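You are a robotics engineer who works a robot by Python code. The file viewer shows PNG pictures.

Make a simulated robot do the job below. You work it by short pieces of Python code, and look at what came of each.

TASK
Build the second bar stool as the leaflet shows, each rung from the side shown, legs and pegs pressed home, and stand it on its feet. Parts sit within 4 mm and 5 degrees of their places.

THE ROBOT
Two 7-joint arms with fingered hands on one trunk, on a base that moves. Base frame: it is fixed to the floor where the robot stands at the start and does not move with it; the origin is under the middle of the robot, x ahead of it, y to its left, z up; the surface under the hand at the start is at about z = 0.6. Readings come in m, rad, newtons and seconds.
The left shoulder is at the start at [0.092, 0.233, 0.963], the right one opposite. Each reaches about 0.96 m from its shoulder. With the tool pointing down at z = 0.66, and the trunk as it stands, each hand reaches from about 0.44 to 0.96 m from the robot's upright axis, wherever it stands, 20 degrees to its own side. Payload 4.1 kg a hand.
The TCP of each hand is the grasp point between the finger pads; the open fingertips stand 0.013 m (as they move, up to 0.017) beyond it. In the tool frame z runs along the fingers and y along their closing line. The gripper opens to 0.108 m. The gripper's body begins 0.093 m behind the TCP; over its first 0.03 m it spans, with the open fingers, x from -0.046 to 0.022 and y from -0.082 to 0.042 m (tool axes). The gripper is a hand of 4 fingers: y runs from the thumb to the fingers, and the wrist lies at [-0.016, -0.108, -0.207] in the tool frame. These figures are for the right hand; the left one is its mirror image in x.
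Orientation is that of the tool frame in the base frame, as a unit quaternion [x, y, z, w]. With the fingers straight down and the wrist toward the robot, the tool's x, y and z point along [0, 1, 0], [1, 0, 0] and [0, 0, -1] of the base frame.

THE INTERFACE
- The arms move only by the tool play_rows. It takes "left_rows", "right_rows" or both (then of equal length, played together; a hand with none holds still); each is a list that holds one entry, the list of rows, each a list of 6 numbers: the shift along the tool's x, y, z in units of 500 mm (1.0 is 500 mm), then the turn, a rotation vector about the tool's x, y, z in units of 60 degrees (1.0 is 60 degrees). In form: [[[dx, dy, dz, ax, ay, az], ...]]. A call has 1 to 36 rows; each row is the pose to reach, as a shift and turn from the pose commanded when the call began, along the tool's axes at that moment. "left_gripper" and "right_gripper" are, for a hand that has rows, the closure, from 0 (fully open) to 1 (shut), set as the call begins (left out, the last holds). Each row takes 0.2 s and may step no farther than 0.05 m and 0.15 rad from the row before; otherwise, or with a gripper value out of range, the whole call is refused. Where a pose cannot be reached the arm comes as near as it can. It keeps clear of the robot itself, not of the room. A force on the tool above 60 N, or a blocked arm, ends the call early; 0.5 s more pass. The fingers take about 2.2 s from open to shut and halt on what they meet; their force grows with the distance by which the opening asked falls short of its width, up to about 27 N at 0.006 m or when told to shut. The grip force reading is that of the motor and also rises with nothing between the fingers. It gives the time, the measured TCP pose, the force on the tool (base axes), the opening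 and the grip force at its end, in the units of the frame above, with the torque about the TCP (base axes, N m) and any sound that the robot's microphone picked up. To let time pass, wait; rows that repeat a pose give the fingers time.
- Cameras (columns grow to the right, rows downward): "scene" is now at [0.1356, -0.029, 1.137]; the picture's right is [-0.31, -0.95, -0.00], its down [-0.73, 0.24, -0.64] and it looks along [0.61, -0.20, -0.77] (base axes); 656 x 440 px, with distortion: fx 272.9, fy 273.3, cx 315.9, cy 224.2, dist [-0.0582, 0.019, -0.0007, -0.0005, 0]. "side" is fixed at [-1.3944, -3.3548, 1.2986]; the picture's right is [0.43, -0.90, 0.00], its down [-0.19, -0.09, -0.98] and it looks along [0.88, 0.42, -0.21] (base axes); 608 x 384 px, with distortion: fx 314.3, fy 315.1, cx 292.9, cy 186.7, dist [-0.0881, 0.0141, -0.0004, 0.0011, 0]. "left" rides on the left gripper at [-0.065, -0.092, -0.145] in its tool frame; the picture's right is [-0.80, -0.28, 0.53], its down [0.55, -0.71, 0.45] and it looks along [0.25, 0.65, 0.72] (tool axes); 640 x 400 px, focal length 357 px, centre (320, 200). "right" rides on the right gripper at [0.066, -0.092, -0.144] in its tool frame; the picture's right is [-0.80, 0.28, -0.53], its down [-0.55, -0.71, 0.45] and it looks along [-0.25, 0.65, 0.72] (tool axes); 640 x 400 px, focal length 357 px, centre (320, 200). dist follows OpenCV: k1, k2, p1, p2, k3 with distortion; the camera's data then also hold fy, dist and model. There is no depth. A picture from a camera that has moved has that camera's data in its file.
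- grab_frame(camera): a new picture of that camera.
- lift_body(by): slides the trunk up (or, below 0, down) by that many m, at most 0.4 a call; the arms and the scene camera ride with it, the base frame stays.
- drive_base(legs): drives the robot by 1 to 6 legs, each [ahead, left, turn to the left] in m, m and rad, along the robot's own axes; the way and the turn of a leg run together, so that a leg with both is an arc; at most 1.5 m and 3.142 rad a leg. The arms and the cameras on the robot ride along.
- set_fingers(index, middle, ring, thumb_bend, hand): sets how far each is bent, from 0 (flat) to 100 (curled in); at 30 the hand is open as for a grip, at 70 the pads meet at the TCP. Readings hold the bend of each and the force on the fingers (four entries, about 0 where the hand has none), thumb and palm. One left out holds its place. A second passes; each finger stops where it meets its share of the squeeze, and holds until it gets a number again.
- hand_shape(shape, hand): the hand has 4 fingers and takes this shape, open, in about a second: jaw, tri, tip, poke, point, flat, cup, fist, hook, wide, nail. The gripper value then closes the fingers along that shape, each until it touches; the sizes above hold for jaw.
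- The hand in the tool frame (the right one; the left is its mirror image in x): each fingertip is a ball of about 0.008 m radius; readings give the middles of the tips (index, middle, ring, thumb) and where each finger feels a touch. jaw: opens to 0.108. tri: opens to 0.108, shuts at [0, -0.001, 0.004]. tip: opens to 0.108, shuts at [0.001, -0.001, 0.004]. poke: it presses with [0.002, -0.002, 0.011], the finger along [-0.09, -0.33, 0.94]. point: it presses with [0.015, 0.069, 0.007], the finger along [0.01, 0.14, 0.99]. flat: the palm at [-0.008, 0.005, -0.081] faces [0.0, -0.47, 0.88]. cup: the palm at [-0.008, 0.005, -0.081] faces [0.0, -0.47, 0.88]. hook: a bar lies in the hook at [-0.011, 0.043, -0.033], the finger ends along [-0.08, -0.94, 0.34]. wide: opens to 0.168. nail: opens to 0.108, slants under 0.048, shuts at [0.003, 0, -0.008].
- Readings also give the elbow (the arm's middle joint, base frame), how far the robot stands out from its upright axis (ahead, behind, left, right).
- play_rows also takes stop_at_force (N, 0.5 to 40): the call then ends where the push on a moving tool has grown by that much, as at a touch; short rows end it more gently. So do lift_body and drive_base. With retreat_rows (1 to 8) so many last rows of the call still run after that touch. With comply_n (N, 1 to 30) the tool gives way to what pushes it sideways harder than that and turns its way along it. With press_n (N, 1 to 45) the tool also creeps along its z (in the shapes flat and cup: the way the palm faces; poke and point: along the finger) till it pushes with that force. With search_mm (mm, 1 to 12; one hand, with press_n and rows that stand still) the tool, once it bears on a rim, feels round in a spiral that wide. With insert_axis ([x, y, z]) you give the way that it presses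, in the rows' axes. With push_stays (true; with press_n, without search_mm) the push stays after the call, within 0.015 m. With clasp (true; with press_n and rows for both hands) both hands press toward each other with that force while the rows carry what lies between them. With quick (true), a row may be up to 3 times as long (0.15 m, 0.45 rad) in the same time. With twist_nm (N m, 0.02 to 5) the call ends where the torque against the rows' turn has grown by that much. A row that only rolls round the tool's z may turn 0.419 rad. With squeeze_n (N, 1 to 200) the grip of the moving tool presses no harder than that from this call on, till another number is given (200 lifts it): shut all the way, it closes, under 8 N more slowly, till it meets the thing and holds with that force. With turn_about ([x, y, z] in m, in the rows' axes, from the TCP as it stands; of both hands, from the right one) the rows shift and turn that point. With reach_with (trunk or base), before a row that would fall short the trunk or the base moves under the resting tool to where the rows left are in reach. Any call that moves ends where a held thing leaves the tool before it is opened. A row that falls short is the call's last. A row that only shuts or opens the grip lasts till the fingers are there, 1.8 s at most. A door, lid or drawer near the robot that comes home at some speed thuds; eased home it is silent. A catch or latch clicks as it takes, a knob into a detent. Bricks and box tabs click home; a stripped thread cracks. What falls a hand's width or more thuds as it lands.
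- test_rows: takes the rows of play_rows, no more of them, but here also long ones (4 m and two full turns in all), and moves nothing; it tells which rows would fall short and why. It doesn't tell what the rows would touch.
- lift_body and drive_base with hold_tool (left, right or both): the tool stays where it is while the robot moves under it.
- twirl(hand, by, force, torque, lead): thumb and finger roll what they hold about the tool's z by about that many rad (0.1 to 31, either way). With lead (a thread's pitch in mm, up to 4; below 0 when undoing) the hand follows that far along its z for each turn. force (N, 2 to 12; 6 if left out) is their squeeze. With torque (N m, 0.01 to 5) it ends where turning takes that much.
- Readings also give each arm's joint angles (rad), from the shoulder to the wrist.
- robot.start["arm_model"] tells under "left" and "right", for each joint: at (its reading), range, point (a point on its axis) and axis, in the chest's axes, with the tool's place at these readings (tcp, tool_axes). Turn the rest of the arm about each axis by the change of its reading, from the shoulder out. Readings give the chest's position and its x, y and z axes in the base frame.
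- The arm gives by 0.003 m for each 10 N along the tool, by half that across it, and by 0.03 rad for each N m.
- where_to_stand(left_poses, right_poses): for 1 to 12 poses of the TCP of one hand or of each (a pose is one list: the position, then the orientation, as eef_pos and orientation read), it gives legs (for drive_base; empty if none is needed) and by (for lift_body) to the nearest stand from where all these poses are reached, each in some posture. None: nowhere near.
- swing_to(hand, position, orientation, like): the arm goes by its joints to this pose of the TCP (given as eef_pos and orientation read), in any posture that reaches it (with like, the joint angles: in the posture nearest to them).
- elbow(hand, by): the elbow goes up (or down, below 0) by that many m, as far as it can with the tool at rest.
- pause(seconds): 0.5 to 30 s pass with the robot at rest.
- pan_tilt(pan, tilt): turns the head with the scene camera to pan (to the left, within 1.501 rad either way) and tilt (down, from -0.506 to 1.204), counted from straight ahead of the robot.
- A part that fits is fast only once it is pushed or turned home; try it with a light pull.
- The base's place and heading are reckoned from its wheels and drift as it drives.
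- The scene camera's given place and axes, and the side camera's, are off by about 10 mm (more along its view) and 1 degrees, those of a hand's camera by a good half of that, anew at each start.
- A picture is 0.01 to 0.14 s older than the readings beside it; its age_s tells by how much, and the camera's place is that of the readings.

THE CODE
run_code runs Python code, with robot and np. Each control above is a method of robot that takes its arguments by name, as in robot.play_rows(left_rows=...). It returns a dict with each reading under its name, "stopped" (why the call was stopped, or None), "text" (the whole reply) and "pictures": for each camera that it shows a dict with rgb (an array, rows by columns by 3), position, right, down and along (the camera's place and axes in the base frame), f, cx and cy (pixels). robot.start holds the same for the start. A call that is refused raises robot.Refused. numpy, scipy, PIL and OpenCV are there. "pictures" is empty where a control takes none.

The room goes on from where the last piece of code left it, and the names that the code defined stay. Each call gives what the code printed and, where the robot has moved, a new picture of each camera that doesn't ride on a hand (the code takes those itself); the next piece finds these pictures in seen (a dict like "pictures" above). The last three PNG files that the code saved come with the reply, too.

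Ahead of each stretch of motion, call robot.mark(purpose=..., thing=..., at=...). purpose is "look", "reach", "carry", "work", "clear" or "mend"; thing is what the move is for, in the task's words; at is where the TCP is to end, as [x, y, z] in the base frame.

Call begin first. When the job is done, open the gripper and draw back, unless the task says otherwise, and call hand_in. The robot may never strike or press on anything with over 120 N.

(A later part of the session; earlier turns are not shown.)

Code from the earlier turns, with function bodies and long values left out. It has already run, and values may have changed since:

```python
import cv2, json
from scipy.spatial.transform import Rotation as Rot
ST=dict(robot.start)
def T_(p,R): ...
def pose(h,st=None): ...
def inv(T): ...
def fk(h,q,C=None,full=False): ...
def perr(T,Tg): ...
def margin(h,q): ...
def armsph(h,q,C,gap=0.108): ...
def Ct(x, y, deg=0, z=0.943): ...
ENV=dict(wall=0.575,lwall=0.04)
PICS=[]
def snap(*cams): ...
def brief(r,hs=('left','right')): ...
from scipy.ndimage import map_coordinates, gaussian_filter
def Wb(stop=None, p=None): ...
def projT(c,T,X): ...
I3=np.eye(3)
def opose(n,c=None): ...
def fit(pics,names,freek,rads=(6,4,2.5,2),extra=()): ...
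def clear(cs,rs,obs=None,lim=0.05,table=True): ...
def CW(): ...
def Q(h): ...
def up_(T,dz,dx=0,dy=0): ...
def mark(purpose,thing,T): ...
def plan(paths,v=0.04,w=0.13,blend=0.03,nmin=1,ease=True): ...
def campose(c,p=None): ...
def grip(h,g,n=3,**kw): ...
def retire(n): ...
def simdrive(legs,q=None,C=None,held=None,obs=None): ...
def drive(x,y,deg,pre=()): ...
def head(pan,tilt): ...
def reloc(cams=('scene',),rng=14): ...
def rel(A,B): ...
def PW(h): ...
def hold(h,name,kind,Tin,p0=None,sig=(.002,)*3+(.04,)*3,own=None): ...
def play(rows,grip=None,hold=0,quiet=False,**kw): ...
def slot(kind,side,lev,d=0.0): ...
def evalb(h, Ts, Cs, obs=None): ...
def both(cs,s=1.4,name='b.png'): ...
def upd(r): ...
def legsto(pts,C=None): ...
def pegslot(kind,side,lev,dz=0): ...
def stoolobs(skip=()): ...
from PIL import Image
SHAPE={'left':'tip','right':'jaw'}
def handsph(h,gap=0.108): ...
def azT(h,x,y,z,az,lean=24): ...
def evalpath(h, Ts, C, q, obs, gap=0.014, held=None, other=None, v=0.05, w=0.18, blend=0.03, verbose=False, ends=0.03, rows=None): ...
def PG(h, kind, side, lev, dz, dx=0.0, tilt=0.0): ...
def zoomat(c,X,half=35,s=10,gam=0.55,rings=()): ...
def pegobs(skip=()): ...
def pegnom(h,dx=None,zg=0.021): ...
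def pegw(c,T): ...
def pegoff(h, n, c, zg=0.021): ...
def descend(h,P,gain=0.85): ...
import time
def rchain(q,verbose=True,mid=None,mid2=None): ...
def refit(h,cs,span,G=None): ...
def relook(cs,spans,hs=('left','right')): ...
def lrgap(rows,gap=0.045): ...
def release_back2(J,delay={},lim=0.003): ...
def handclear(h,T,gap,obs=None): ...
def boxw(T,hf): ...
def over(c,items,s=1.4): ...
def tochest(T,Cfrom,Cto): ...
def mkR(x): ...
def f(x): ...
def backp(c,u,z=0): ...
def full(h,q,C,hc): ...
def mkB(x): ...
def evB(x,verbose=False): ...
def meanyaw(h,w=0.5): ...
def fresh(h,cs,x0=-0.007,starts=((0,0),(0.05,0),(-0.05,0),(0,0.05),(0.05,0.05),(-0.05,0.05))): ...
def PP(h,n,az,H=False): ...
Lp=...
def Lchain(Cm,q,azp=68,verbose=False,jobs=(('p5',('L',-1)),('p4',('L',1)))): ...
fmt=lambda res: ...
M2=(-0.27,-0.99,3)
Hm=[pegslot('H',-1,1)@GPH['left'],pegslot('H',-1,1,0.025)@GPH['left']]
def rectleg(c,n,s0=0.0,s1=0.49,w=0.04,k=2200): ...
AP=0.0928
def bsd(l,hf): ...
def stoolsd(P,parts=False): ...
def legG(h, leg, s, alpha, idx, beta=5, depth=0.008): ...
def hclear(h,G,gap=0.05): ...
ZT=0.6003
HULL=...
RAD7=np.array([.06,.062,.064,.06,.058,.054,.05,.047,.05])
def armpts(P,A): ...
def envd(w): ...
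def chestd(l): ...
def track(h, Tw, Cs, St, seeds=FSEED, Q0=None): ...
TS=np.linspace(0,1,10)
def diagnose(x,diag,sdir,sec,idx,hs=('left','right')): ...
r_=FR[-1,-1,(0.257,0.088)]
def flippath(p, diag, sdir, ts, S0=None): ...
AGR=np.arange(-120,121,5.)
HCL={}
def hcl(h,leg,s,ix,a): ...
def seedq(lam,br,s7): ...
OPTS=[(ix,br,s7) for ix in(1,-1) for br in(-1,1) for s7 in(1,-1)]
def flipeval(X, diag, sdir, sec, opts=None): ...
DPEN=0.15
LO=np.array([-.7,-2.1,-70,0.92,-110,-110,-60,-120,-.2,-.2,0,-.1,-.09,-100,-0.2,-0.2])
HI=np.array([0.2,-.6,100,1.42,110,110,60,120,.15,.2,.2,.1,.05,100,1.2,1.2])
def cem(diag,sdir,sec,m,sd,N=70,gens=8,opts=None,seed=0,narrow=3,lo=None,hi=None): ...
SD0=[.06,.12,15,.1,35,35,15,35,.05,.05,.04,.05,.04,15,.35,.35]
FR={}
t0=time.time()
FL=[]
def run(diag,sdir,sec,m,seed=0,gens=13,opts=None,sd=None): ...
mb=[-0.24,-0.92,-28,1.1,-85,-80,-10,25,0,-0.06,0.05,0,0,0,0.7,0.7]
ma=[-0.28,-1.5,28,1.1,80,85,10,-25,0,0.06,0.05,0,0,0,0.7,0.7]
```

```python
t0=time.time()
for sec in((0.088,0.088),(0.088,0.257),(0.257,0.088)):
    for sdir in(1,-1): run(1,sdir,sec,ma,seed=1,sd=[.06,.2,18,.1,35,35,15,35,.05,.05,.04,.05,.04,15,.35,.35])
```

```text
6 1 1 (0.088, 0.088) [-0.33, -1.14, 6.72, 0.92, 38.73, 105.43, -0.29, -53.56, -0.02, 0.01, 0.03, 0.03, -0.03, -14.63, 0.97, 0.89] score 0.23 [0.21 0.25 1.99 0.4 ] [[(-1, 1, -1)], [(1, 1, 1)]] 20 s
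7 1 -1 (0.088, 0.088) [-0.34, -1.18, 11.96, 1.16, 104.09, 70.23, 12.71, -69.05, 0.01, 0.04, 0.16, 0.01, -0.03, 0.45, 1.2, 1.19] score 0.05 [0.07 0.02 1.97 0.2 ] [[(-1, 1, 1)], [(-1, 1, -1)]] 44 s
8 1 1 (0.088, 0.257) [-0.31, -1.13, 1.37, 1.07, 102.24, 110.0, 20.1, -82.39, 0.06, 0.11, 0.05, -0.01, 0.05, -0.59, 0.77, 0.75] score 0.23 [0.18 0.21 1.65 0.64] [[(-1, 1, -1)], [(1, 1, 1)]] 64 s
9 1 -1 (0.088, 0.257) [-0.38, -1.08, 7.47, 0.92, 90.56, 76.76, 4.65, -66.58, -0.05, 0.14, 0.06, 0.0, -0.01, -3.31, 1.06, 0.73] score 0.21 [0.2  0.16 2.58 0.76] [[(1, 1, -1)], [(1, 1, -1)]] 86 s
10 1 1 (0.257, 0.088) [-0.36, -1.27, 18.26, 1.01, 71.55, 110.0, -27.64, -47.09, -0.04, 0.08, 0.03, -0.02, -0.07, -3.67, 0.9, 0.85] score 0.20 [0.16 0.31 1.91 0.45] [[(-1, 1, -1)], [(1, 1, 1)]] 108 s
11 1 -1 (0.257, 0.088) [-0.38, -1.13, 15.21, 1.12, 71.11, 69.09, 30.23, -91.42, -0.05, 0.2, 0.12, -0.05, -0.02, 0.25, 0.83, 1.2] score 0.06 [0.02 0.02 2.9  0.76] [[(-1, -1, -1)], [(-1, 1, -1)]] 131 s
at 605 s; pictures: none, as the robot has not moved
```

```python
cand=[]
for c in PICS:
    if c['cam']=='side' or 'st' not in c: continue
    for h in('left','right'):
        if c['cam']==h: continue
        try: T=Wb(c['stop'])@pose(h,c['st']); Tc=campose(c)
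        except Exception as e: continue
        X=(T@np.array([0,0,-0.04,1]))[:3]; v=X-Tc[:3,3]; d=np.linalg.norm(v)
        if v@Tc[:3,2]<0.1: continue
        u=projT(c,Tc,X[None])[0]
        if not(40<u[0]<600 and 40<u[1]<360): continue
        cand.append((abs(v@T[:3,0])/d,d,c['id'],h,c['st'][h+'_finger_gap'],c['st'][h+'_shape'],c['cam'],np.sign(v@T[:3,0])*(1 if h=='right' else -1)))
cand=[x for x in cand if x[0]>0.8 and x[5]=='jaw']; cand.sort(key=lambda x:x[1]/x[0]**3*(1 if x[6]!='scene' else 1.3))
seen_=set(); pick=[]
for x in cand:
    k=(x[3],round(x[4],2),x[6],x[7],round(x[1],1))
    if k in seen_: continue
    seen_.add(k); pick.append(x)
for x in pick[:12]: print(np.round(x[:2],2),x[2:])
def recthand(c,h,k=2400):
    T=Wb(c['stop'])@pose(h,c['st']); Tc=campose(c); yy=np.arange(-0.09,0.08,1/k); zz=np.arange(-0.13,0.03,1/k); x0=0.003*(1 if h=='right' else -1)
    X=(T[:3,3]+x0*T[:3,0]+zz[:,None,None]*T[:3,2]+yy[None,:,None]*T[:3,1]).reshape(-1,3); u=projT(c,Tc,X)
    I=np.stack([map_coordinates(c['rgb'][...,j].astype(float),[u[:,1],u[:,0]],order=3) for j in range(3)],1).reshape(len(zz),len(yy),3).clip(0,255); I=(255*(I/255)**0.6).astype(np.uint8).copy()
    for y in np.arange(-0.08,0.08,0.02):
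        for z in np.arange(-0.12,0.03,0.02): cv2.circle(I,(int((y+.09)*k),int((z+.13)*k)),3 if abs(y)+abs(z)<1e-6 else 1,(0,255,0),-1)
    for t in np.array(c['st'][h+'_fingertips'])[[0,3]]: cv2.circle(I,(int((t[1]+.09)*k),int((t[2]+.13)*k)),int(.008*k),(255,255,0),1)
    return I
Is=[recthand(PICS[x[2]],x[3]) for x in pick[:8]]
Image.fromarray(np.vstack([np.hstack(Is[:4]),np.hstack(Is[4:8])])).save('a.png')
```

```text
[0.94 0.23] (112, 'right', 0.0453, 'jaw', 'left', np.float64(1.0))
[0.87 0.23] (118, 'right', 0.0138, 'jaw', 'left', np.float64(1.0))
[0.89 0.45] (419, 'left', 0.0607, 'jaw', 'right', np.float64(-1.0))
[0.88 0.44] (422, 'left', 0.0145, 'jaw', 'right', np.float64(-1.0))
[0.94 0.96] (49, 'left', 0.0592, 'jaw', 'right', np.float64(-1.0))
[0.85 0.62] (6, 'right', 0.1075, 'jaw', 'scene', np.float64(-1.0))
[0.88 0.73] (111, 'left', 0.0, 'jaw', 'scene', np.float64(-1.0))
[0.83 0.83] (149, 'left', 0.0445, 'jaw', 'scene', np.float64(-1.0))
at 605 s; pictures: a.png
```

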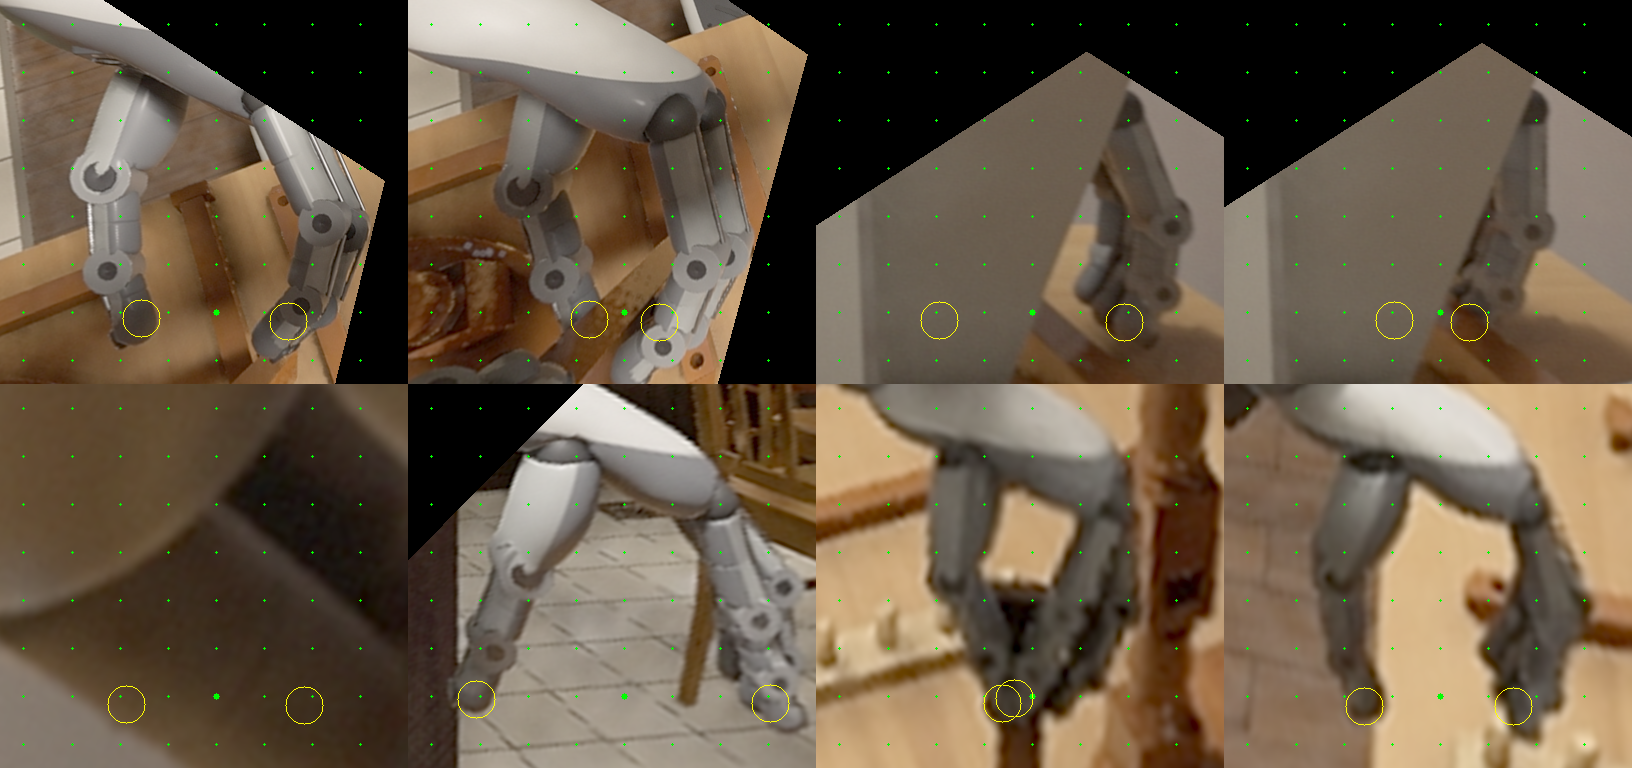

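```python
def diagnose(x,diag,sdir,sec,opts,hs=('left','right')):
    s,parts,out=flipeval(np.array([x],float),diag,sdir,sec,opts); St=flippath(np.array([x[6:14]],float),diag,sdir,TS)[0]; C=Ct(*x[:4]); print('parts',parts[0].round(2))
    for h,leg,s_,col in(('left',(diag,1),sec[0],4),('right',(-diag,-1),sec[1],5)):
        inw=np.degrees(np.arctan2(-leg[1],-leg[0])); G=legG(h,leg,s_,inw+x[col],out[h][4][0])
        for k in range(len(TS)):
            q=out[h][2][0,k]; w=out[h][1][0,k]; T=St[k]@G; e=perr(fk(h,q,C),T); Si=inv(St[k]); Ci=inv(C)
            ds=stoolsd(w@Si[:3,:3].T+Si[:3,3])-RAD7; de=envd(w)-RAD7; db=chestd((w@Ci[:3,:3].T+Ci[:3,3])[1:])-RAD7[1:]
            print(h[0],k,q.round(2),'m%.2f stool %.3f env %.3f body %.3f hand %.3f'%(margin(h,q),ds.min(),de.min(),db.min(),(envd(out[h][3][0,k])-handsph(h,.03)[1]).min()),'elb',(Ci@np.r_[w[2],1])[:3].round(2),'wr',(Ci@np.r_[w[-1],1])[:3].round(2))
    return St,out
d_,s_,sec_,res=FL[5]; St,out=diagnose(res[0],d_,s_,sec_,res[3])
def drawscene(ax,St_,arms,C,view):
    P=lambda X:(X[...,view[0]],X[...,view[1]]); Ci=inv(C); tf=lambda X:X@Ci[:3,:3].T+Ci[:3,3]
    a=np.linspace(0,2*np.pi,30); L=[np.c_[.165*np.cos(a),.165*np.sin(a),0*a+z] for z in(0,-.032)]+[np.array([[sx*AP,sy*AP,0],[sx*AP,sy*AP,.48]]) for sx in(-1,1) for sy in(-1,1)]
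    for l in L: ax.append((tf(l@St_[:3,:3].T+St_[:3,3]),(150,80,20),3))
    ax.append((tf(np.array([[-.024,0,.6],[.59,0,.6],[.59,-1.43,.6],[-.024,-1.43,.6],[-.024,0,.6]])),(200,170,90),1))
    for h,q in arms.items():
        T,p,a_=fk(h,q,C,True); pts=armpts(p[None],a_[None])[0]; ax.append((tf(np.vstack([p[1],pts[2],pts[4],pts[7],pts[8],T[:3,3]])),(0,0,255) if h=='left' else (0,150,0),4)); cam=(T@np.r_[handsph(h)[0][14],1])[:3]; ax.append((tf(np.array([cam,pts[8]])),(0,0,0),2))
    ax.append((np.array([[-.15,-.15,-.29],[.15,-.15,-.29],[.15,.15,-.29],[.15,.15,.09],[-.15,.15,.09],[-.15,-.15,.09],[-.15,-.15,-.29],[-.15,.15,-.29],[.15,.15,-.29]]),(120,120,120),1))
def sheet(frames,C,name='a.png',k=230):
    rows=[]
    for view in('top','side','back'):
        Is=[]
        for St_,arms in frames:
            ax=[]; drawscene(ax,St_,arms,C,(0,1)); I=np.full((290,300,3),255,np.uint8)
            for X,col,w in ax:
                u=np.c_[150-k*X[:,1],250-k*X[:,0]] if view=='top' else np.c_[50+k*X[:,0],130-k*X[:,2]] if view=='side' else np.c_[150-k*X[:,1],130-k*X[:,2]]
                cv2.polylines(I,[u.astype(np.int32)],False,col,w)
            Is.append(I)
        rows.append(np.hstack(Is))
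    Image.fromarray(np.vstack(rows)).save(name)
sheet([(St[k],{h:out[h][2][0,k] for h in out}) for k in(0,2,4,6,9)],Ct(*res[0][:4]))
```

```text
parts [0.31 0.35 2.58 0.32]
l 0 [ 0.74  1.4  -1.38  1.87 -0.19  1.54 -0.67] m0.47 stool 0.060 env 0.168 body 0.296 hand 0.187 elb [ 0.22  0.59 -0.04] wr [ 0.47  0.42 -0.18]
l 1 [ 0.67  1.39 -1.31  1.98 -0.27  1.29 -0.95] m0.53 stool 0.060 env 0.171 body 0.297 hand 0.207 elb [ 0.21  0.6  -0.05] wr [ 0.45  0.39 -0.18]
l 2 [ 0.6   1.32 -1.25  2.02 -0.37  1.04 -1.2 ] m0.49 stool 0.060 env 0.167 body 0.292 hand 0.205 elb [ 0.21  0.59 -0.08] wr [ 0.43  0.36 -0.19]
l 3 [ 0.54  1.22 -1.19  2.01 -0.5   0.8  -1.42] m0.50 stool 0.060 env 0.155 body 0.275 hand 0.168 elb [ 0.22  0.58 -0.11] wr [ 0.42  0.33 -0.21]
l 4 [ 0.51  1.12 -1.14  1.95 -0.62  0.6  -1.62] m0.56 stool 0.060 env 0.143 body 0.267 hand 0.143 elb [ 0.23  0.56 -0.15] wr [ 0.43  0.3  -0.23]
l 5 [ 0.48  1.02 -1.07  1.87 -0.75  0.44 -1.82] m0.64 stool 0.060 env 0.137 body 0.257 hand 0.126 elb [ 0.23  0.54 -0.18] wr [ 0.44  0.29 -0.24]
l 6 [ 0.46  0.95 -0.98  1.8  -0.87  0.31 -2.02] m0.72 stool 0.060 env 0.132 body 0.246 hand 0.124 elb [ 0.23  0.53 -0.2 ] wr [ 0.46  0.28 -0.25]
l 7 [ 0.42  0.91 -0.85  1.74 -0.98  0.22 -2.23] m0.77 stool 0.060 env 0.133 body 0.238 hand 0.143 elb [ 0.23  0.52 -0.22] wr [ 0.47  0.29 -0.24]
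l 8 [ 0.37  0.88 -0.7   1.73 -1.1   0.15 -2.44] m0.56 stool 0.060 env 0.140 body 0.234 hand 0.181 elb [ 0.22  0.51 -0.23] wr [ 0.48  0.31 -0.23]
l 9 [ 0.28  0.83 -0.51  1.74 -1.22  0.13 -2.69] m0.31 stool 0.060 env 0.146 body 0.228 hand 0.197 elb [ 0.19  0.51 -0.25] wr [ 0.47  0.33 -0.22]
r 0 [ 0.89  0.31 -1.41  0.91  0.    1.07 -0.72] m0.71 stool 0.078 env 0.042 body 0.138 hand 0.030 elb [ 0.39 -0.28 -0.22] wr [ 0.63 -0.08 -0.35]
r 1 [ 1.09  0.41 -1.42  0.93 -0.12  1.12 -0.79] m0.82 stool 0.078 env 0.166 body 0.172 hand 0.159 elb [ 0.43 -0.3  -0.15] wr [ 0.69 -0.1  -0.24]
r 2 [ 1.24  0.49 -1.42  0.95 -0.24  1.16 -0.91] m0.85 stool 0.080 env 0.265 body 0.190 hand 0.212 elb [ 0.45 -0.31 -0.08] wr [ 0.72 -0.11 -0.13]
r 3 [ 1.36  0.58 -1.39  1.04 -0.36  1.13 -1.05] m0.87 stool 0.082 env 0.269 body 0.202 hand 0.203 elb [ 0.46 -0.33 -0.03] wr [ 0.72 -0.11 -0.03]
r 4 [ 1.43  0.68 -1.33  1.21 -0.49  1.05 -1.2 ] m0.96 stool 0.085 env 0.295 body 0.211 hand 0.225 elb [ 0.45 -0.35  0.01] wr [ 0.68 -0.11  0.04]
r 5 [ 1.45  0.79 -1.26  1.42 -0.62  0.93 -1.35] m1.08 stool 0.089 env 0.332 body 0.221 hand 0.275 elb [ 0.44 -0.39  0.03] wr [ 0.63 -0.12  0.09]
r 6 [ 1.4   0.89 -1.17  1.64 -0.75  0.79 -1.53] m0.87 stool 0.095 env 0.382 body 0.232 hand 0.331 elb [ 0.42 -0.42  0.03] wr [ 0.57 -0.14  0.1 ]
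r 7 [ 1.27  0.96 -1.05  1.85 -0.85  0.65 -1.77] m0.66 stool 0.104 env 0.435 body 0.243 hand 0.374 elb [ 0.4  -0.46  0.  ] wr [ 0.52 -0.16  0.08]
r 8 [ 1.03  0.97 -0.91  2.01 -0.92  0.56 -2.12] m0.50 stool 0.104 env 0.431 body 0.247 hand 0.419 elb [ 0.37 -0.48 -0.06] wr [ 0.48 -0.18  0.03]
r 9 [ 0.71  0.84 -0.74  2.06 -0.94  0.61 -2.63] m0.37 stool 0.104 env 0.335 body 0.228 hand 0.393 elb [ 0.32 -0.48 -0.17] wr [ 0.45 -0.2  -0.05]
at 605 s; pictures: a.png
```

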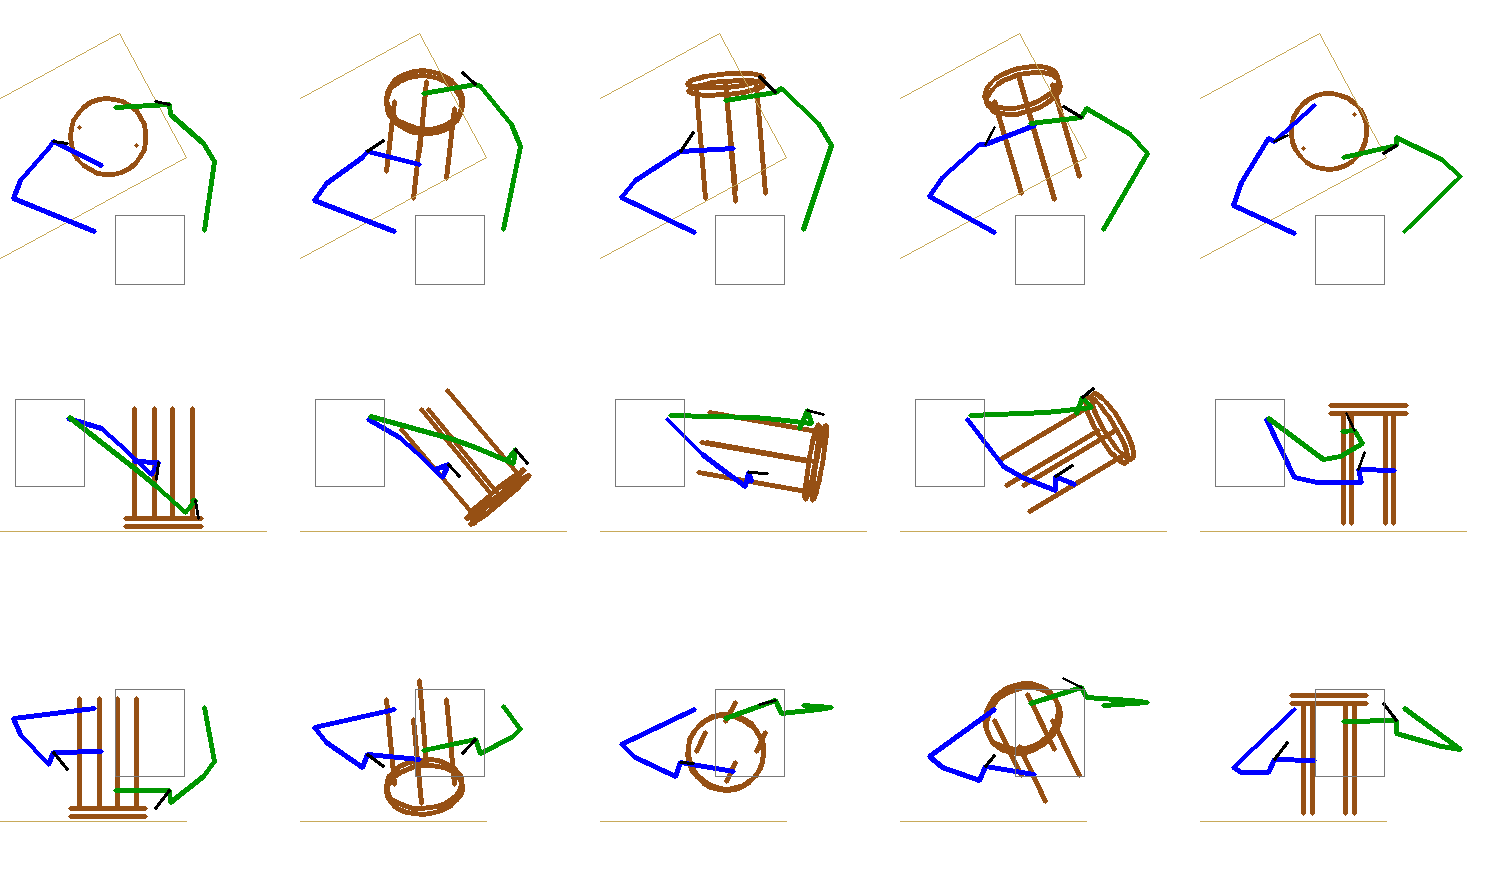

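```python
DEP=0.019; SEC=(0.257,0.088); LEGG={'left':(-1,1),'right':(1,-1)}; SS={'left':0.257,'right':0.088}
def GF(h,a,beta,depth=None,ds=0):
    leg=LEGG[h]; inw=np.degrees(np.arctan2(-leg[1],-leg[0])); return legG(h,leg,SS[h]+ds,inw+a,-1,beta,DEP if depth is None else depth)
for b in(-15,0,15):
    G=GF('right',-70,b); print(b,'tool z',G[:3,2].round(2),'camera height',((G@np.r_[handsph('right')[0][14],1])[2]+0.032).round(3),[round(1000*hclear('right',GF('right',a,b))[0]) for a in range(-110,-39,10)],[round(1000*hclear('left',GF('left',a,b))[0]) for a in range(-110,-39,10)])
TS2=np.r_[0,np.linspace(0,1,10),1]
def flipeval2(X):
    # X: bx,by,bd,bz,aL,aR, 8 path values, lamL,lamR, betaL,betaR
    N=len(X); Cs=np.array([Ct(*x[:4]) for x in X]); St=flippath(X[:,6:14],-1,-1,TS2); St[:,0,2,3]-=0.025; St[:,-1,2,3]-=0.036; out={}; Sx=np.concatenate([St[:,:1],St,St[:,-1:]],1)
    for h,col in(('left',4),('right',5)):
        G=np.array([GF(h,x[col],x[col+12]) for x in X]); Tw=Sx@G[:,None]; Tw[:,0]=Tw[:,0]@T_([0,0,-0.07],I3); Tw[:,-1]=Tw[:,-1]@T_([0,0,-0.07],I3)
        r=list(track(h,Tw,Cs,Sx,Q0=seedq(X[:,col+10],1,-1))); hc=np.array([hclear(h,g)[0] for g in G]); q6=r[2][:,:,5].min(1)
        r[0]=np.minimum(np.minimum(r[0],(hc-0.004)*40),q6+0.15); out[h]=r
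    hw=HULL@St[...,:3,:3].transpose(0,1,3,2)+St[...,None,:3,3]; Cl_=np.linalg.inv(Cs)[:,None]@St; hl=HULL@Cl_[...,:3,:3].transpose(0,1,3,2)+Cl_[...,None,:3,3]
    ss=np.minimum(np.minimum((ENV['wall']-hw[...,0]).min((1,2))*7,chestd(hl).min((1,2))*6),envd(hw[:,1:-1]).min((1,2))*20)
    bf=np.hypot(X[:,0]-0.04,X[:,1]+1.37)-0.425; parts=np.c_[out['left'][0],out['right'][0],ss]
    return np.minimum(parts,0.5).min(1)+0.2*np.minimum(parts,0.5).mean(1)+10*np.minimum(bf,0)-0.3*np.abs(np.sin(np.radians(X[:,13])))-0.0005*np.abs(X[:,7])-0.002*np.abs(X[:,16:18]).sum(1)-0.3*X[:,10],parts,out,Sx
LO2=np.r_[LO,-15,-15]; HI2=np.r_[HI,15,15]; LO2[11:13]=[-0.06,-0.035]; HI2[11:13]=[0.08,0.03]
def cem2(m,sd,N=200,gens=14,seed=0,ev=None,lo=None,hi=None):
    rs=np.random.RandomState(seed); m=np.array(m,float); sd=np.array(sd,float); E=np.zeros((0,len(m))); Es=np.zeros(0); ev=ev or flipeval2
    for g in range(gens):
        X=(m+sd*rs.randn(N,len(m))).clip(LO2 if lo is None else lo,HI2 if hi is None else hi); s=ev(X)[0]; E=np.r_[E,X]; Es=np.r_[Es,s]; o=np.argsort(-Es)[:16]; E,Es=E[o],Es[o]; m=E.mean(0); sd=0.5*sd+0.6*E.std(0)
    return E[0],Es[0]
t0=time.time(); SD2=[.04,.05,8,.05,10,10,12,15,.03,.04,.02,.03,.02,5,.2,.2,6,6]
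for seed in(0,1):
    xf,s=cem2(np.r_[res[0],0,-5],SD2,seed=seed,gens=18); print(xf.round(3).tolist(),s,flipeval2(xf[None])[1],time.time()-t0); FL.append(('fine',xf,s))
```

```text
-15 tool z [ 0.77  0.59 -0.26] camera height 0.081 [7, 17, 18, 21, 20, 20, 17, 14] [-10, 13, 14, 14, 13, 15, 18, 22]
0 tool z [0.79 0.61 0.  ] camera height 0.044 [-2, 16, 23, 22, 22, 24, 23, 21] [-2, 22, 27, 29, 27, 26, 26, 28]
15 tool z [0.77 0.59 0.26] camera height 0.013 [-9, 8, 20, 21, 20, 19, 17, 16] [-3, 14, 22, 20, 20, 20, 20, 21]
[-0.309, -1.051, -29.067, 1.012, -97.585, -89.14, -22.659, 42.595, 0.035, -0.114, 0.033, -0.045, -0.033, -0.303, 0.861, 1.2, 15.0, -3.517] 0.3055278512533097 [[0.3103 0.3012 0.506 ]] 36.6467170715332
[-0.291, -1.044, -32.204, 1.006, -95.467, -87.666, -8.205, 37.913, 0.035, -0.106, 0.024, -0.06, -0.032, 1.556, 0.787, 1.2, 13.197, -3.931] 0.29202876873793127 [[0.2939 0.3131 0.3936]] 73.41813039779663
at 605 s; pictures: none, as the robot has not moved
```

```python
xf=FL[-2][1]; sc,parts,outF,SxF=flipeval2(xf[None]); 
for h in outF: print(h); print(outF[h][2][0][[0,1,2,5,8,11,12,13]].round(2))
SHAPE['left']='tip'
for g in((-0.305,-1.05,-29,1.42),(-0.305,-1.05,-29,1.34),(-0.305,-1.05,-29,1.28)):
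    s,q=evalb('left',Hm+Lp[2:4]+[PP('left','p3',60),PP('left','p2',60),PP('left','p3',45),PP('left','p2',45)],[Ct(*g)],stoolobs()); print(g,s.round(2)); print(q[0,[0,2,4,5,6]].round(2))
SHAPE['left']='jaw'
```

```text
left
[[ 0.67  1.38 -1.27  1.81 -0.08  1.65 -0.73]
 [ 0.73  1.3  -1.26  1.92 -0.06  1.46 -0.66]
 [ 0.75  1.33 -1.24  1.96 -0.03  1.45 -0.63]
 [ 0.85  0.95 -1.08  1.57 -0.48  1.53 -1.34]
 [ 0.82  0.75 -0.87  1.38 -0.86  1.12 -2.09]
 [ 0.55  1.07 -0.64  1.81 -1.4   0.29 -2.3 ]
 [ 0.47  1.   -0.61  1.77 -1.36  0.29 -2.45]
 [ 0.34  1.03 -0.42  1.76 -1.14  0.43 -2.68]]
right
[[ 0.81  0.68 -1.34  1.64  0.15  0.39 -0.74]
 [ 0.91  0.53 -1.38  1.41  0.2   0.45 -0.73]
 [ 0.94  0.55 -1.37  1.46  0.2   0.42 -0.7 ]
 [ 1.32  0.93 -1.34  1.61 -0.15  0.27 -0.93]
 [ 1.44  1.04 -1.22  1.83 -0.58  0.24 -1.38]
 [ 0.81  0.69 -0.7   2.05 -0.85  0.68 -2.5 ]
 [ 0.74  0.67 -0.72  2.04 -0.87  0.71 -2.57]
 [ 0.71  0.69 -0.63  1.89 -0.75  0.89 -2.69]]
(-0.305, -1.05, -29, 1.42) [[0.89 0.86 0.64 0.8  0.99 0.93 0.91 1.01]]
[[ 0.96  0.65 -0.92  1.24  1.79 -1.12 -0.45]
 [ 0.58  0.87 -0.5   1.53  1.71 -1.36 -0.52]
 [-0.16  0.58 -0.62  1.29  1.17 -0.15 -0.14]
 [-0.22  0.58 -0.74  1.25  0.43  0.03  0.6 ]
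 [-0.08  0.61 -0.56  1.21  1.66 -0.41 -0.77]]
(-0.305, -1.05, -29, 1.34) [[0.78 0.75 0.54 0.52 0.93 0.84 1.06 1.01]]
[[ 0.99  0.71 -0.81  1.38  1.75 -1.22 -0.3 ]
 [ 0.62  0.91 -0.39  1.64  1.74 -1.47 -0.39]
 [-0.23  0.76 -0.76  1.4  -0.29 -0.    1.46]
 [-0.31  0.72 -0.72  1.45 -0.42 -0.01  1.5 ]
 [-0.03  0.91 -1.06  1.45  0.31  0.06  0.91]]
(-0.305, -1.05, -29, 1.28) [[0.57 0.68 0.49 0.46 0.87 0.81 0.88 0.83]]
[[ 1.03  0.73 -0.73  1.43  1.75 -1.31 -0.21]
 [ 0.68  0.96 -0.36  1.68  1.8  -1.52 -0.3 ]
 [-0.25  0.9  -0.79  1.65 -0.23 -0.13  1.48]
 [-0.34  0.87 -0.76  1.69 -0.36 -0.15  1.53]
 [-0.08  1.03 -1.01  1.63  0.04  0.    1.21]]
at 605 s; pictures: none, as the robot has not moved
```

```python
Fs=(-0.305,-1.05,-29); CF=Ct(*Fs,xf[3]); C=CW(); ob=pegobs(); Cm=Ct(*M2,1.42)
TpreR=SxF[0,0]@GF('right',xf[5],xf[17])@T_([0,0,-0.07],I3); TpreL=SxF[0,0]@GF('left',xf[4],xf[16])@T_([0,0,-0.07],I3); print(TpreR[:3,3],TpreL[:3,3])
T0=PW('right'); T1R=T0.copy(); T1R[:3,3]+=-slot('L',-1,1)[:3,0]*0.05; lo=armsph('left',Q('left'),C,0.045)
for qp in([-0.3,0.75,-0.8,1.9,0.1,-0.2,0.6],[-0.2,0.9,-0.8,1.9,0.1,0.1,0.2],[-0.1,1.0,-0.7,1.9,0.1,0.0,0.2],[-0.3,0.9,-0.6,2.0,0.1,-0.3,0.5]):
    Tk=fk('right',np.array(qp),C); print('chest',(inv(C)@Tk)[:3,3].round(2),'at M2',fk('right',np.array(qp),Cm)[:3,3].round(2),'at F low',fk('right',np.array(qp),CF)[:3,3].round(2))
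    o=evalpath('right',[T1R,Tk],C,Q('right'),ob,gap=0.045,other=lo,v=0.04,w=0.13,verbose=True); qk=o['q']
    print('   ',[clear(*armsph('right',qk,Cx,0.045),ob,0.12) for Cx in(Cm,Ct(*Fs,1.42),CF)])
    o=evalpath('right',[TpreR@T_([0,-0.05,-0.06],I3),TpreR],CF,qk,ob,gap=0.06,v=0.04,w=0.13,verbose=True)
```

```text
[ 0.2601 -1.2814  0.7139] [ 0.1462 -1.0362  0.8669]
chest [ 0.34 -0.18 -0.59] at M2 [ 0.08 -1.15  0.83] at F low [-0.1  -1.37  0.42]
  r n13 m0.57 e0.0001 q6max-0.04 dq0.18 slack0.001 [-0.23  0.82 -0.87  1.73 -0.77 -0.04  1.56] {'L-1-1': (0.01, 0, 0), 'H-1': (0.024, 4, 0), 'L-1': (-0.004, 0, 0)}
    [{'L-1+1': (0.022, 0), 'L-1-1': (0.018, 11), 'H+0': (0.029, 0), 'H-0': (0.067, 9), 'L-0': (0.022, 2), 'H-1': (0.041, 35), 'H+1': (0.087, 6), 'L-1': (0.017, 11), 'PL-0': (0.067, 0)}, {}, {'table': (0.033, 6)}]
  r n21 m0.72 e0.0000 q6max0.94 dq0.09 slack-0.084 [ 0.44  0.32 -0.56  1.41 -1.16  0.87  0.13] {'seat3': (0.024, 0, 14), 'seat1': (0.014, 4, 12), 'seat2': (0.0, 0, 13), 'L+1-1': (0.023, 3, 21), 'L-1-1': (-0.002, 10, 21), 'L-0': (0.01, 11, 20), 'table': (-0.059, 1, 7)}
chest [ 0.4  -0.21 -0.53] at M2 [ 0.15 -1.18  0.89] at F low [-0.05 -1.43  0.48]
  r n15 m0.57 e0.0001 q6max0.52 dq0.33 slack0.001 [-0.33  0.6  -0.35  1.68 -1.16  0.52  1.25] {'L-1-1': (0.01, 0, 0), 'H-1': (0.024, 4, 0), 'L-1': (-0.004, 0, 0)}
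    [{'L-1+1': (0.042, 4), 'L-1-1': (-0.021, 12), 'H+0': (0.086, 0), 'H-0': (0.058, 3), 'L-0': (0.073, 3), 'L+1': (0.111, 5), 'H-1': (-0.022, 12), 'H+1': (0.062, 6), 'L-1': (-0.019, 6), 'PL-0': (0.116, 0)}, {}, {'table': (0.002, 4)}]
  r n16 m0.65 e0.0000 q6max1.03 dq0.09 slack-0.068 [ 0.41  0.25 -0.45  1.4  -1.28  0.96  0.17] {'seat3': (0.027, 0, 10), 'seat2': (0.02, 0, 9), 'L+1-1': (0.023, 3, 16), 'L-1-1': (-0.002, 10, 16), 'L-0': (0.01, 11, 15), 'table': (-0.052, 0, 3)}
chest [ 0.49 -0.29 -0.48] at M2 [ 0.24 -1.25  0.94] at F low [-0.01 -1.54  0.53]
  r n15 m0.57 e0.0001 q6max0.32 dq0.27 slack0.001 [-0.17  0.84 -0.42  1.69 -1.07  0.32  1.26] {'L-1-1': (0.01, 0, 0), 'H-1': (0.024, 4, 0), 'L-1': (-0.004, 0, 0)}
    [{'L+1+1': (0.118, 4), 'L+1-1': (0.01, 2), 'L-1-1': (0.0, 12), 'H-0': (0.09, 3), 'L+1': (0.019, 2), 'H-1': (-0.001, 10), 'H+1': (0.113, 4), 'L-1': (0.028, 12), 'PH-0': (0.113, 2)}, {}, {'table': (0.062, 6)}]
  r n16 m0.70 e0.0002 q6max0.97 dq0.11 slack-0.022 [ 0.43  0.3  -0.53  1.41 -1.2   0.89  0.14] {'L+1-1': (0.023, 3, 16), 'L-1-1': (-0.003, 10, 16), 'L-0': (0.01, 11, 15), 'table': (0.003, 0, 5)}
chest [ 0.41 -0.3  -0.53] at M2 [ 0.16 -1.27  0.89] at F low [-0.09 -1.51  0.48]
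  r n13 m0.56 e0.0001 q6max-0.17 dq0.17 slack0.001 [-0.16  1.07 -0.8   1.84 -0.74 -0.17  1.51] {'L-1-1': (0.01, 0, 0), 'H-1': (0.024, 4, 0), 'L-1': (-0.004, 0, 0)}
    [{'L+1-1': (0.076, 5), 'L-1-1': (-0.023, 10), 'H-0': (0.042, 3), 'L-0': (0.078, 3), 'L+1': (0.086, 5), 'H-1': (-0.03, 10), 'L-1': (-0.017, 9)}, {}, {'table': (0.067, 4)}]
  r n20 m0.66 e0.0000 q6max0.95 dq0.10 slack-0.045 [ 0.44  0.32 -0.55  1.41 -1.17  0.87  0.13] {'L+1-1': (0.023, 3, 20), 'L-1-1': (-0.002, 10, 20), 'L-0': (0.01, 11, 19), 'table': (-0.02, 0, 7)}
at 605 s; pictures: none, as the robot has not moved
```

```python
PRk=tochest(azT('right',0.0,-1.44,0.90,275,20),Cm,C)
o=evalpath('right',[T1R,PRk],C,Q('right'),ob,gap=0.045,other=lo,v=0.04,w=0.13,verbose=True); assert o['slack']>0
via3=[(-0.5,-1.25,20),(-0.41,-1.01,8),M2]; legs=legsto(via3); simdrive(legs,{'left':Q('left'),'right':o['q']},held={},obs=ob)
print([clear(*armsph('right',o['q'],Cx,0.045),ob,0.12) for Cx in(Cm,Ct(*Fs,1.42))],clear(*armsph('left',Q('left'),Cm,0.045),ob,0.12))
mark('clear','rung',PRk); r=play(plan({'right':[T1R,PRk]},v=0.04,w=0.13))
mark('reach','peg',up_(PP('left','p5',70),0.04)); r=drive(*M2,pre=via3[:-1]); head(0.0,0.75); cs=reloc(('scene','left')); both(cs)
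```

```text
r n18 m0.37 e0.0000 q6max0.12 dq0.15 slack0.001 [-0.77  1.2  -0.34  1.84 -0.31  0.12  1.56] {'L-1-1': (0.01, 0, 0), 'H-1': (0.024, 4, 0), 'L-1': (-0.004, 0, 0)}
  min dist to table legs 0.490
  drive [[ 0.18   0.382 -0.183]
 [ 0.146  0.211 -0.209]
 [ 0.141  0.006 -0.087]] {}
[{}, {}] {}
t 610.2 stopped: None base [-0.361, -1.2077, 0.339] chest z 1.422
  right [0.0288, -1.561, 0.9002] F [-0.3, -0.1, -0.2] M [0.01, -0.03, 0.02] gap 0.0455 grip 0.0 ff [0.0, 0.0, 0.0, 0.1, 0.0, 0.0] q [-0.759, 1.213, -0.361, 1.854, -0.25, 0.098, 1.513]
  err right [-2.6 -1.5  1.3 -2.7 -3.  -0. ]
[]
t 615.9 stopped: None base [-0.007, -0.5816, -0.143] chest z 1.422
  left [0.4921, -0.5502, 0.7992] F [-0.4, -0.3, -0.3] M [0.02, -0.02, 0.04] gap 0.0443 grip 0.1 ff [0.0, 0.1, 0.0, 0.0, 0.1, 0.0] q [0.389, 0.7, -1.3, 1.593, 0.087, -0.431, 1.3]
  right [0.1752, -1.0748, 0.8985] F [-0.5, 0.3, -0.5] M [-0.02, -0.04, 0.01] gap 0.0455 grip 0.1 ff [0.0, 0.0, 0.0, 0.0, 0.0, 0.0] q [-0.759, 1.211, -0.361, 1.854, -0.25, 0.098, 1.511]
[] [-0.2747 -0.9915  1.422 ]
head [0.002, 0.752] 617.0
pics [(455, 'scene'), (456, 'left')]
median resid 0.25 px 1277
stop12 [-0.0004  0.0165  0.061 ] was [0.0025 0.018  0.0489] sd [0.0005 0.0007 0.0012] chest [-0.2774 -0.9933  1.4219] 3.61
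at 617 s; pictures: scene, side, b.png
```

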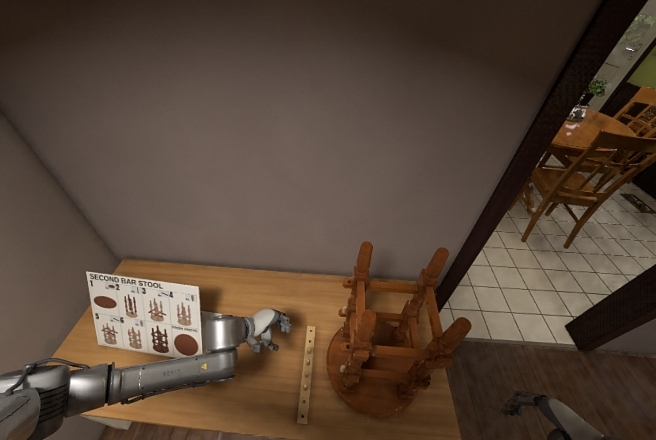

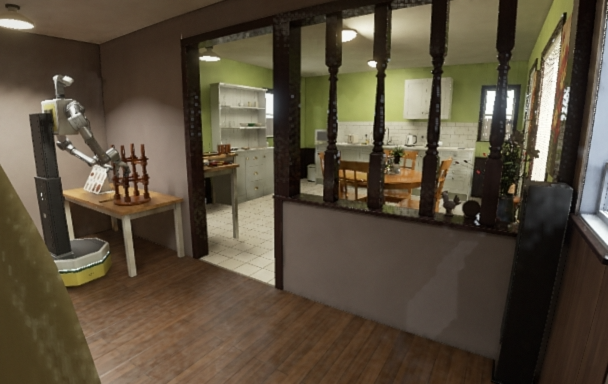

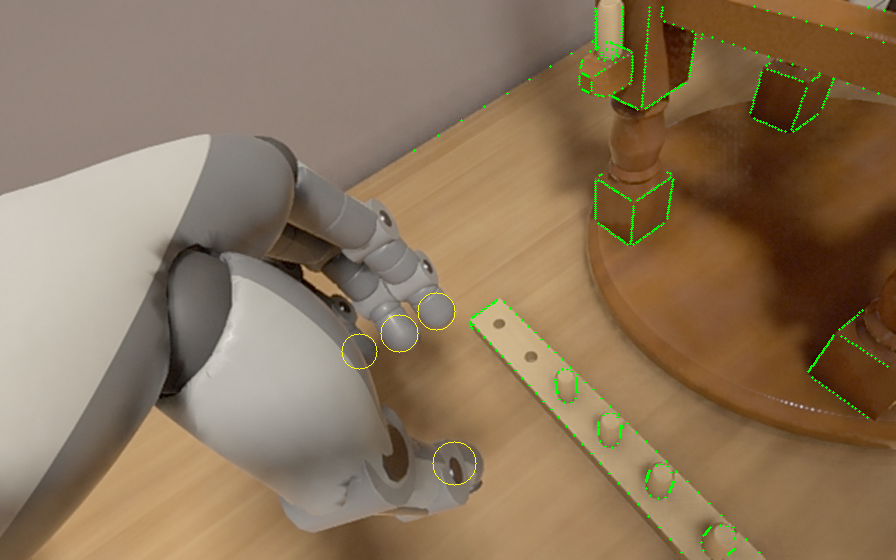

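```python
h='left'; n='p5'; P=PP(h,n,70); SHAPE[h]='tip'; obn=pegobs((n,))
Ts=[up_(P,0.075,0,0.012),up_(P,0.032)]
o=evalpath(h,Ts+[P],CW(),Q(h),obn,gap=0.026,v=0.04,w=0.13,verbose=True)
mark('reach','peg',up_(P,0.032)); r=upd(robot.hand_shape(shape='tip',hand=h))
r=play(plan({h:Ts},v=0.03,w=0.1,blend=0.02),{h:0.78},hold=0)
cs=snap('scene',h); fit(cs,None,[],(3,2,2)); print(rel(up_(P,0.032),PW(h))); both(cs)
```

```text
l n7 m0.44 e0.0001 q6max0.18 dq0.22 slack0.001 [ 0.49  0.11 -1.47  0.48  0.32  0.18  1.15] {'strip': (0.012, 3, 7), 'p4': (0.01, 3, 7), 'table': (0.029, 3, 7)}
t 620.4 stopped: None base [-0.0072, -0.5816, -0.143] chest z 1.4217
  left [0.5069, -0.6349, 0.6736] F [0.4, 0.0, 0.4] M [0.01, -0.01, 0.01] gap 0.0216 grip 0.1 ff [0.1, 0.0, 0.1, 0.0, 0.0, 0.1] q [0.452, 0.269, -1.358, 0.836, 0.234, -0.024, 1.141]
  err left [ 1.7  0.8  0.1  3.   1.4 -3.3]
[]
pics [(457, 'scene'), (458, 'left')]
median resid 0.23 px 1050
[-0.67 -0.92  0.17 -0.15 -0.24 -0.07]
at 620 s; pictures: scene, side, b.png
```

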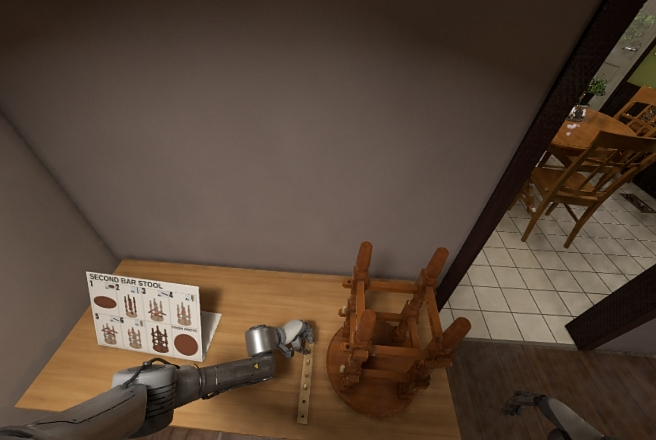

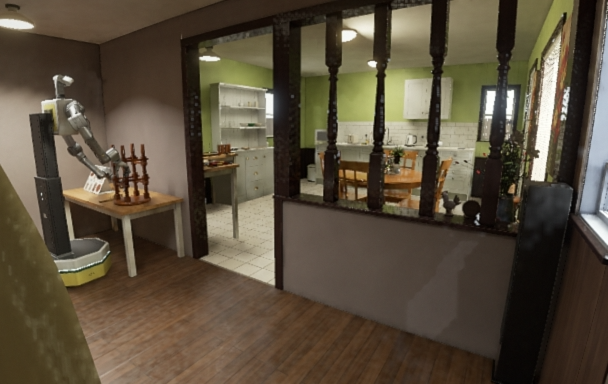

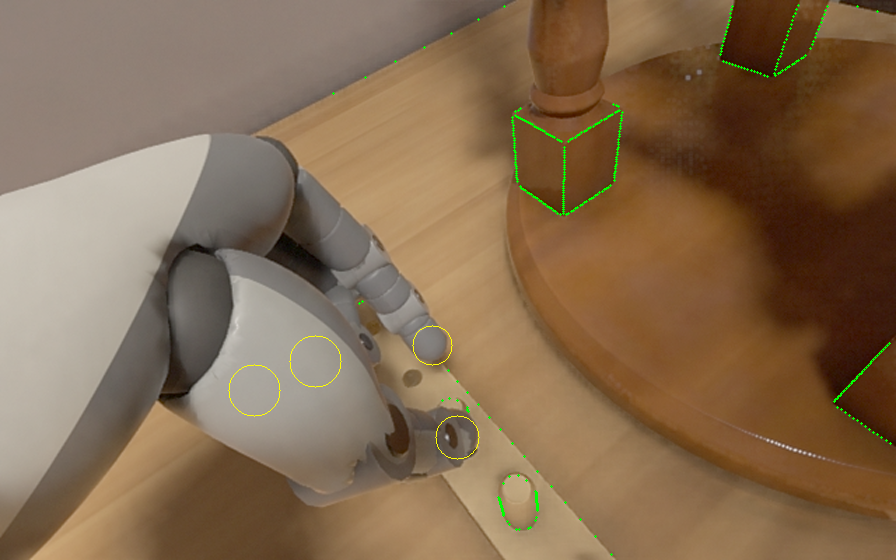

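```python
P=PP(h,n,70); cs=descend(h,P); brief(ST,(h,)); Tp,o_,Gf=pegoff(h,n,cs[1],0.021); c=cs[1]
X=opose(n)[:3,3]+[0,0,0.022]; Image.fromarray(np.hstack([zoomat(c,X,44,7,0.5),zoomat(c,X,44,7,0.5,pegw(c,Tp))])).save('a.png')
```

```text
pics [(459, 'scene'), (460, 'left')]
median resid 0.26 px 1024
  off [ 0.04  1.12 -0.38  0.01  0.13 -0.13] [0.8, -0.2, -0.3]
t 621.5 stopped: None base [-0.0072, -0.5816, -0.143] chest z 1.4217
  left [0.511, -0.6347, 0.6409] F [0.8, -0.2, -0.3] M [-0.03, 0.01, -0.03] gap 0.0216 grip 0.1 ff [0.1, 0.0, 0.1, 0.0, 0.0, 0.0] q [0.487, 0.133, -1.454, 0.525, 0.344, 0.147, 1.114]
  peg shift [-0.2  0. ] offset from pinch (x,y,z) mm [-0.8  1.3 -0.3]
at 622 s; pictures: scene, side, a.png
```

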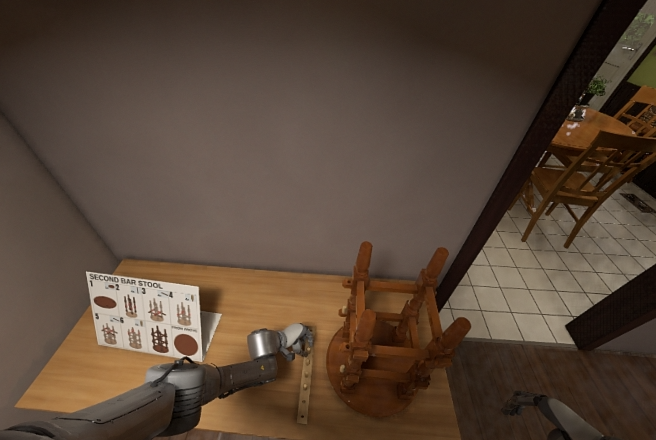

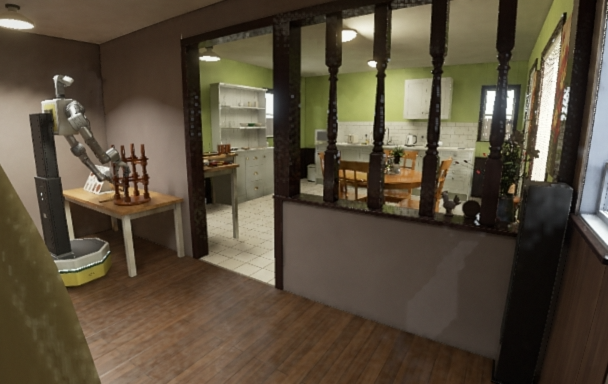

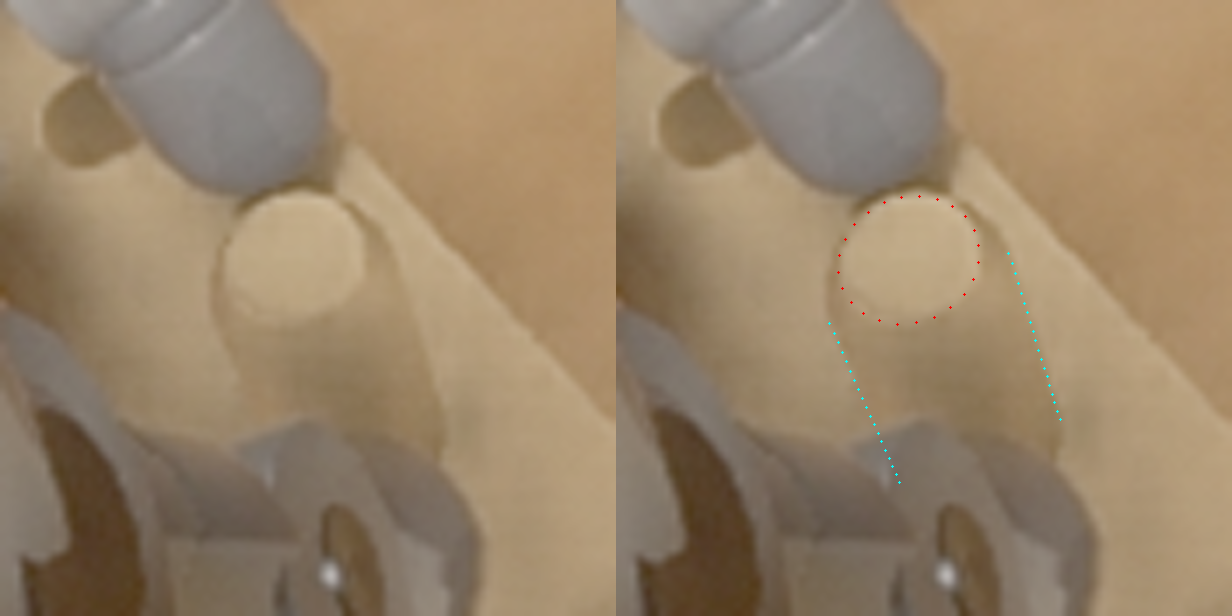

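```python
r=grip(h,1.0,2,squeeze_n=10); retire(n); hold(h,n,'peg',pegnom(h,o_[0],0.021-o_[2]))
kind,side='L',-1; S=pegslot(kind,side,1); Sg=PG(h,kind,side,1,0.021,0.002,0.5); T0=PW(h); obn=pegobs()
Ts=[up_(T0,0.012),up_(T0,0.05),up_(Sg,-0.015,0,0.05),up_(Sg,0.004,0,0.018),Sg]
o=evalpath(h,Ts,CW(),Q(h),obn,gap=0.014,v=0.04,w=0.13,blend=0.02,verbose=True); print(o['where'])
```

```text
t 623.0 stopped: None base [-0.0072, -0.5816, -0.143] chest z 1.4217
  left [0.511, -0.6347, 0.6409] F [0.4, 0.6, 0.0] M [-0.04, -0.02, -0.01] gap 0.0101 grip 10.2 ff [9.3, 0.0, 0.0, 0.0, 9.3, 0.0] q [0.487, 0.133, -1.45, 0.529, 0.34, 0.141, 1.112]
  tips [[-0.0007, 0.0133, 0.0037], [0.0098, -0.0019, -0.0569], [0.0274, -0.0071, -0.0657], [0.0003, -0.0116, 0.002]] ['left_mean force: [-0.19, -0.14, 0.12]', 'left_touch: [[-0.0006, 0.008, 0.0041], -, -, [-0.0004, -0.0049, 0.0039]]', 'right_mean force: [-0.08, 0.05, -0.09]']
  l n13 m0.28 e0.0001 q6max0.14 dq0.27 slack0.001 [ 0.28  0.31 -1.21  2.18 -0.15 -1.42  1.44] {'L-1+1': (0.001, 0, 13), 'H+1': (0.009, 0, 13), 'L-1': (0.03, 0, 10), 'strip': (0.013, 3, 0), 'p4': (0.017, 3, 0), 'body': (0.029, 28, 12)}
(0, 'strip', 0, 0.014)
at 623 s; pictures: scene, side
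```

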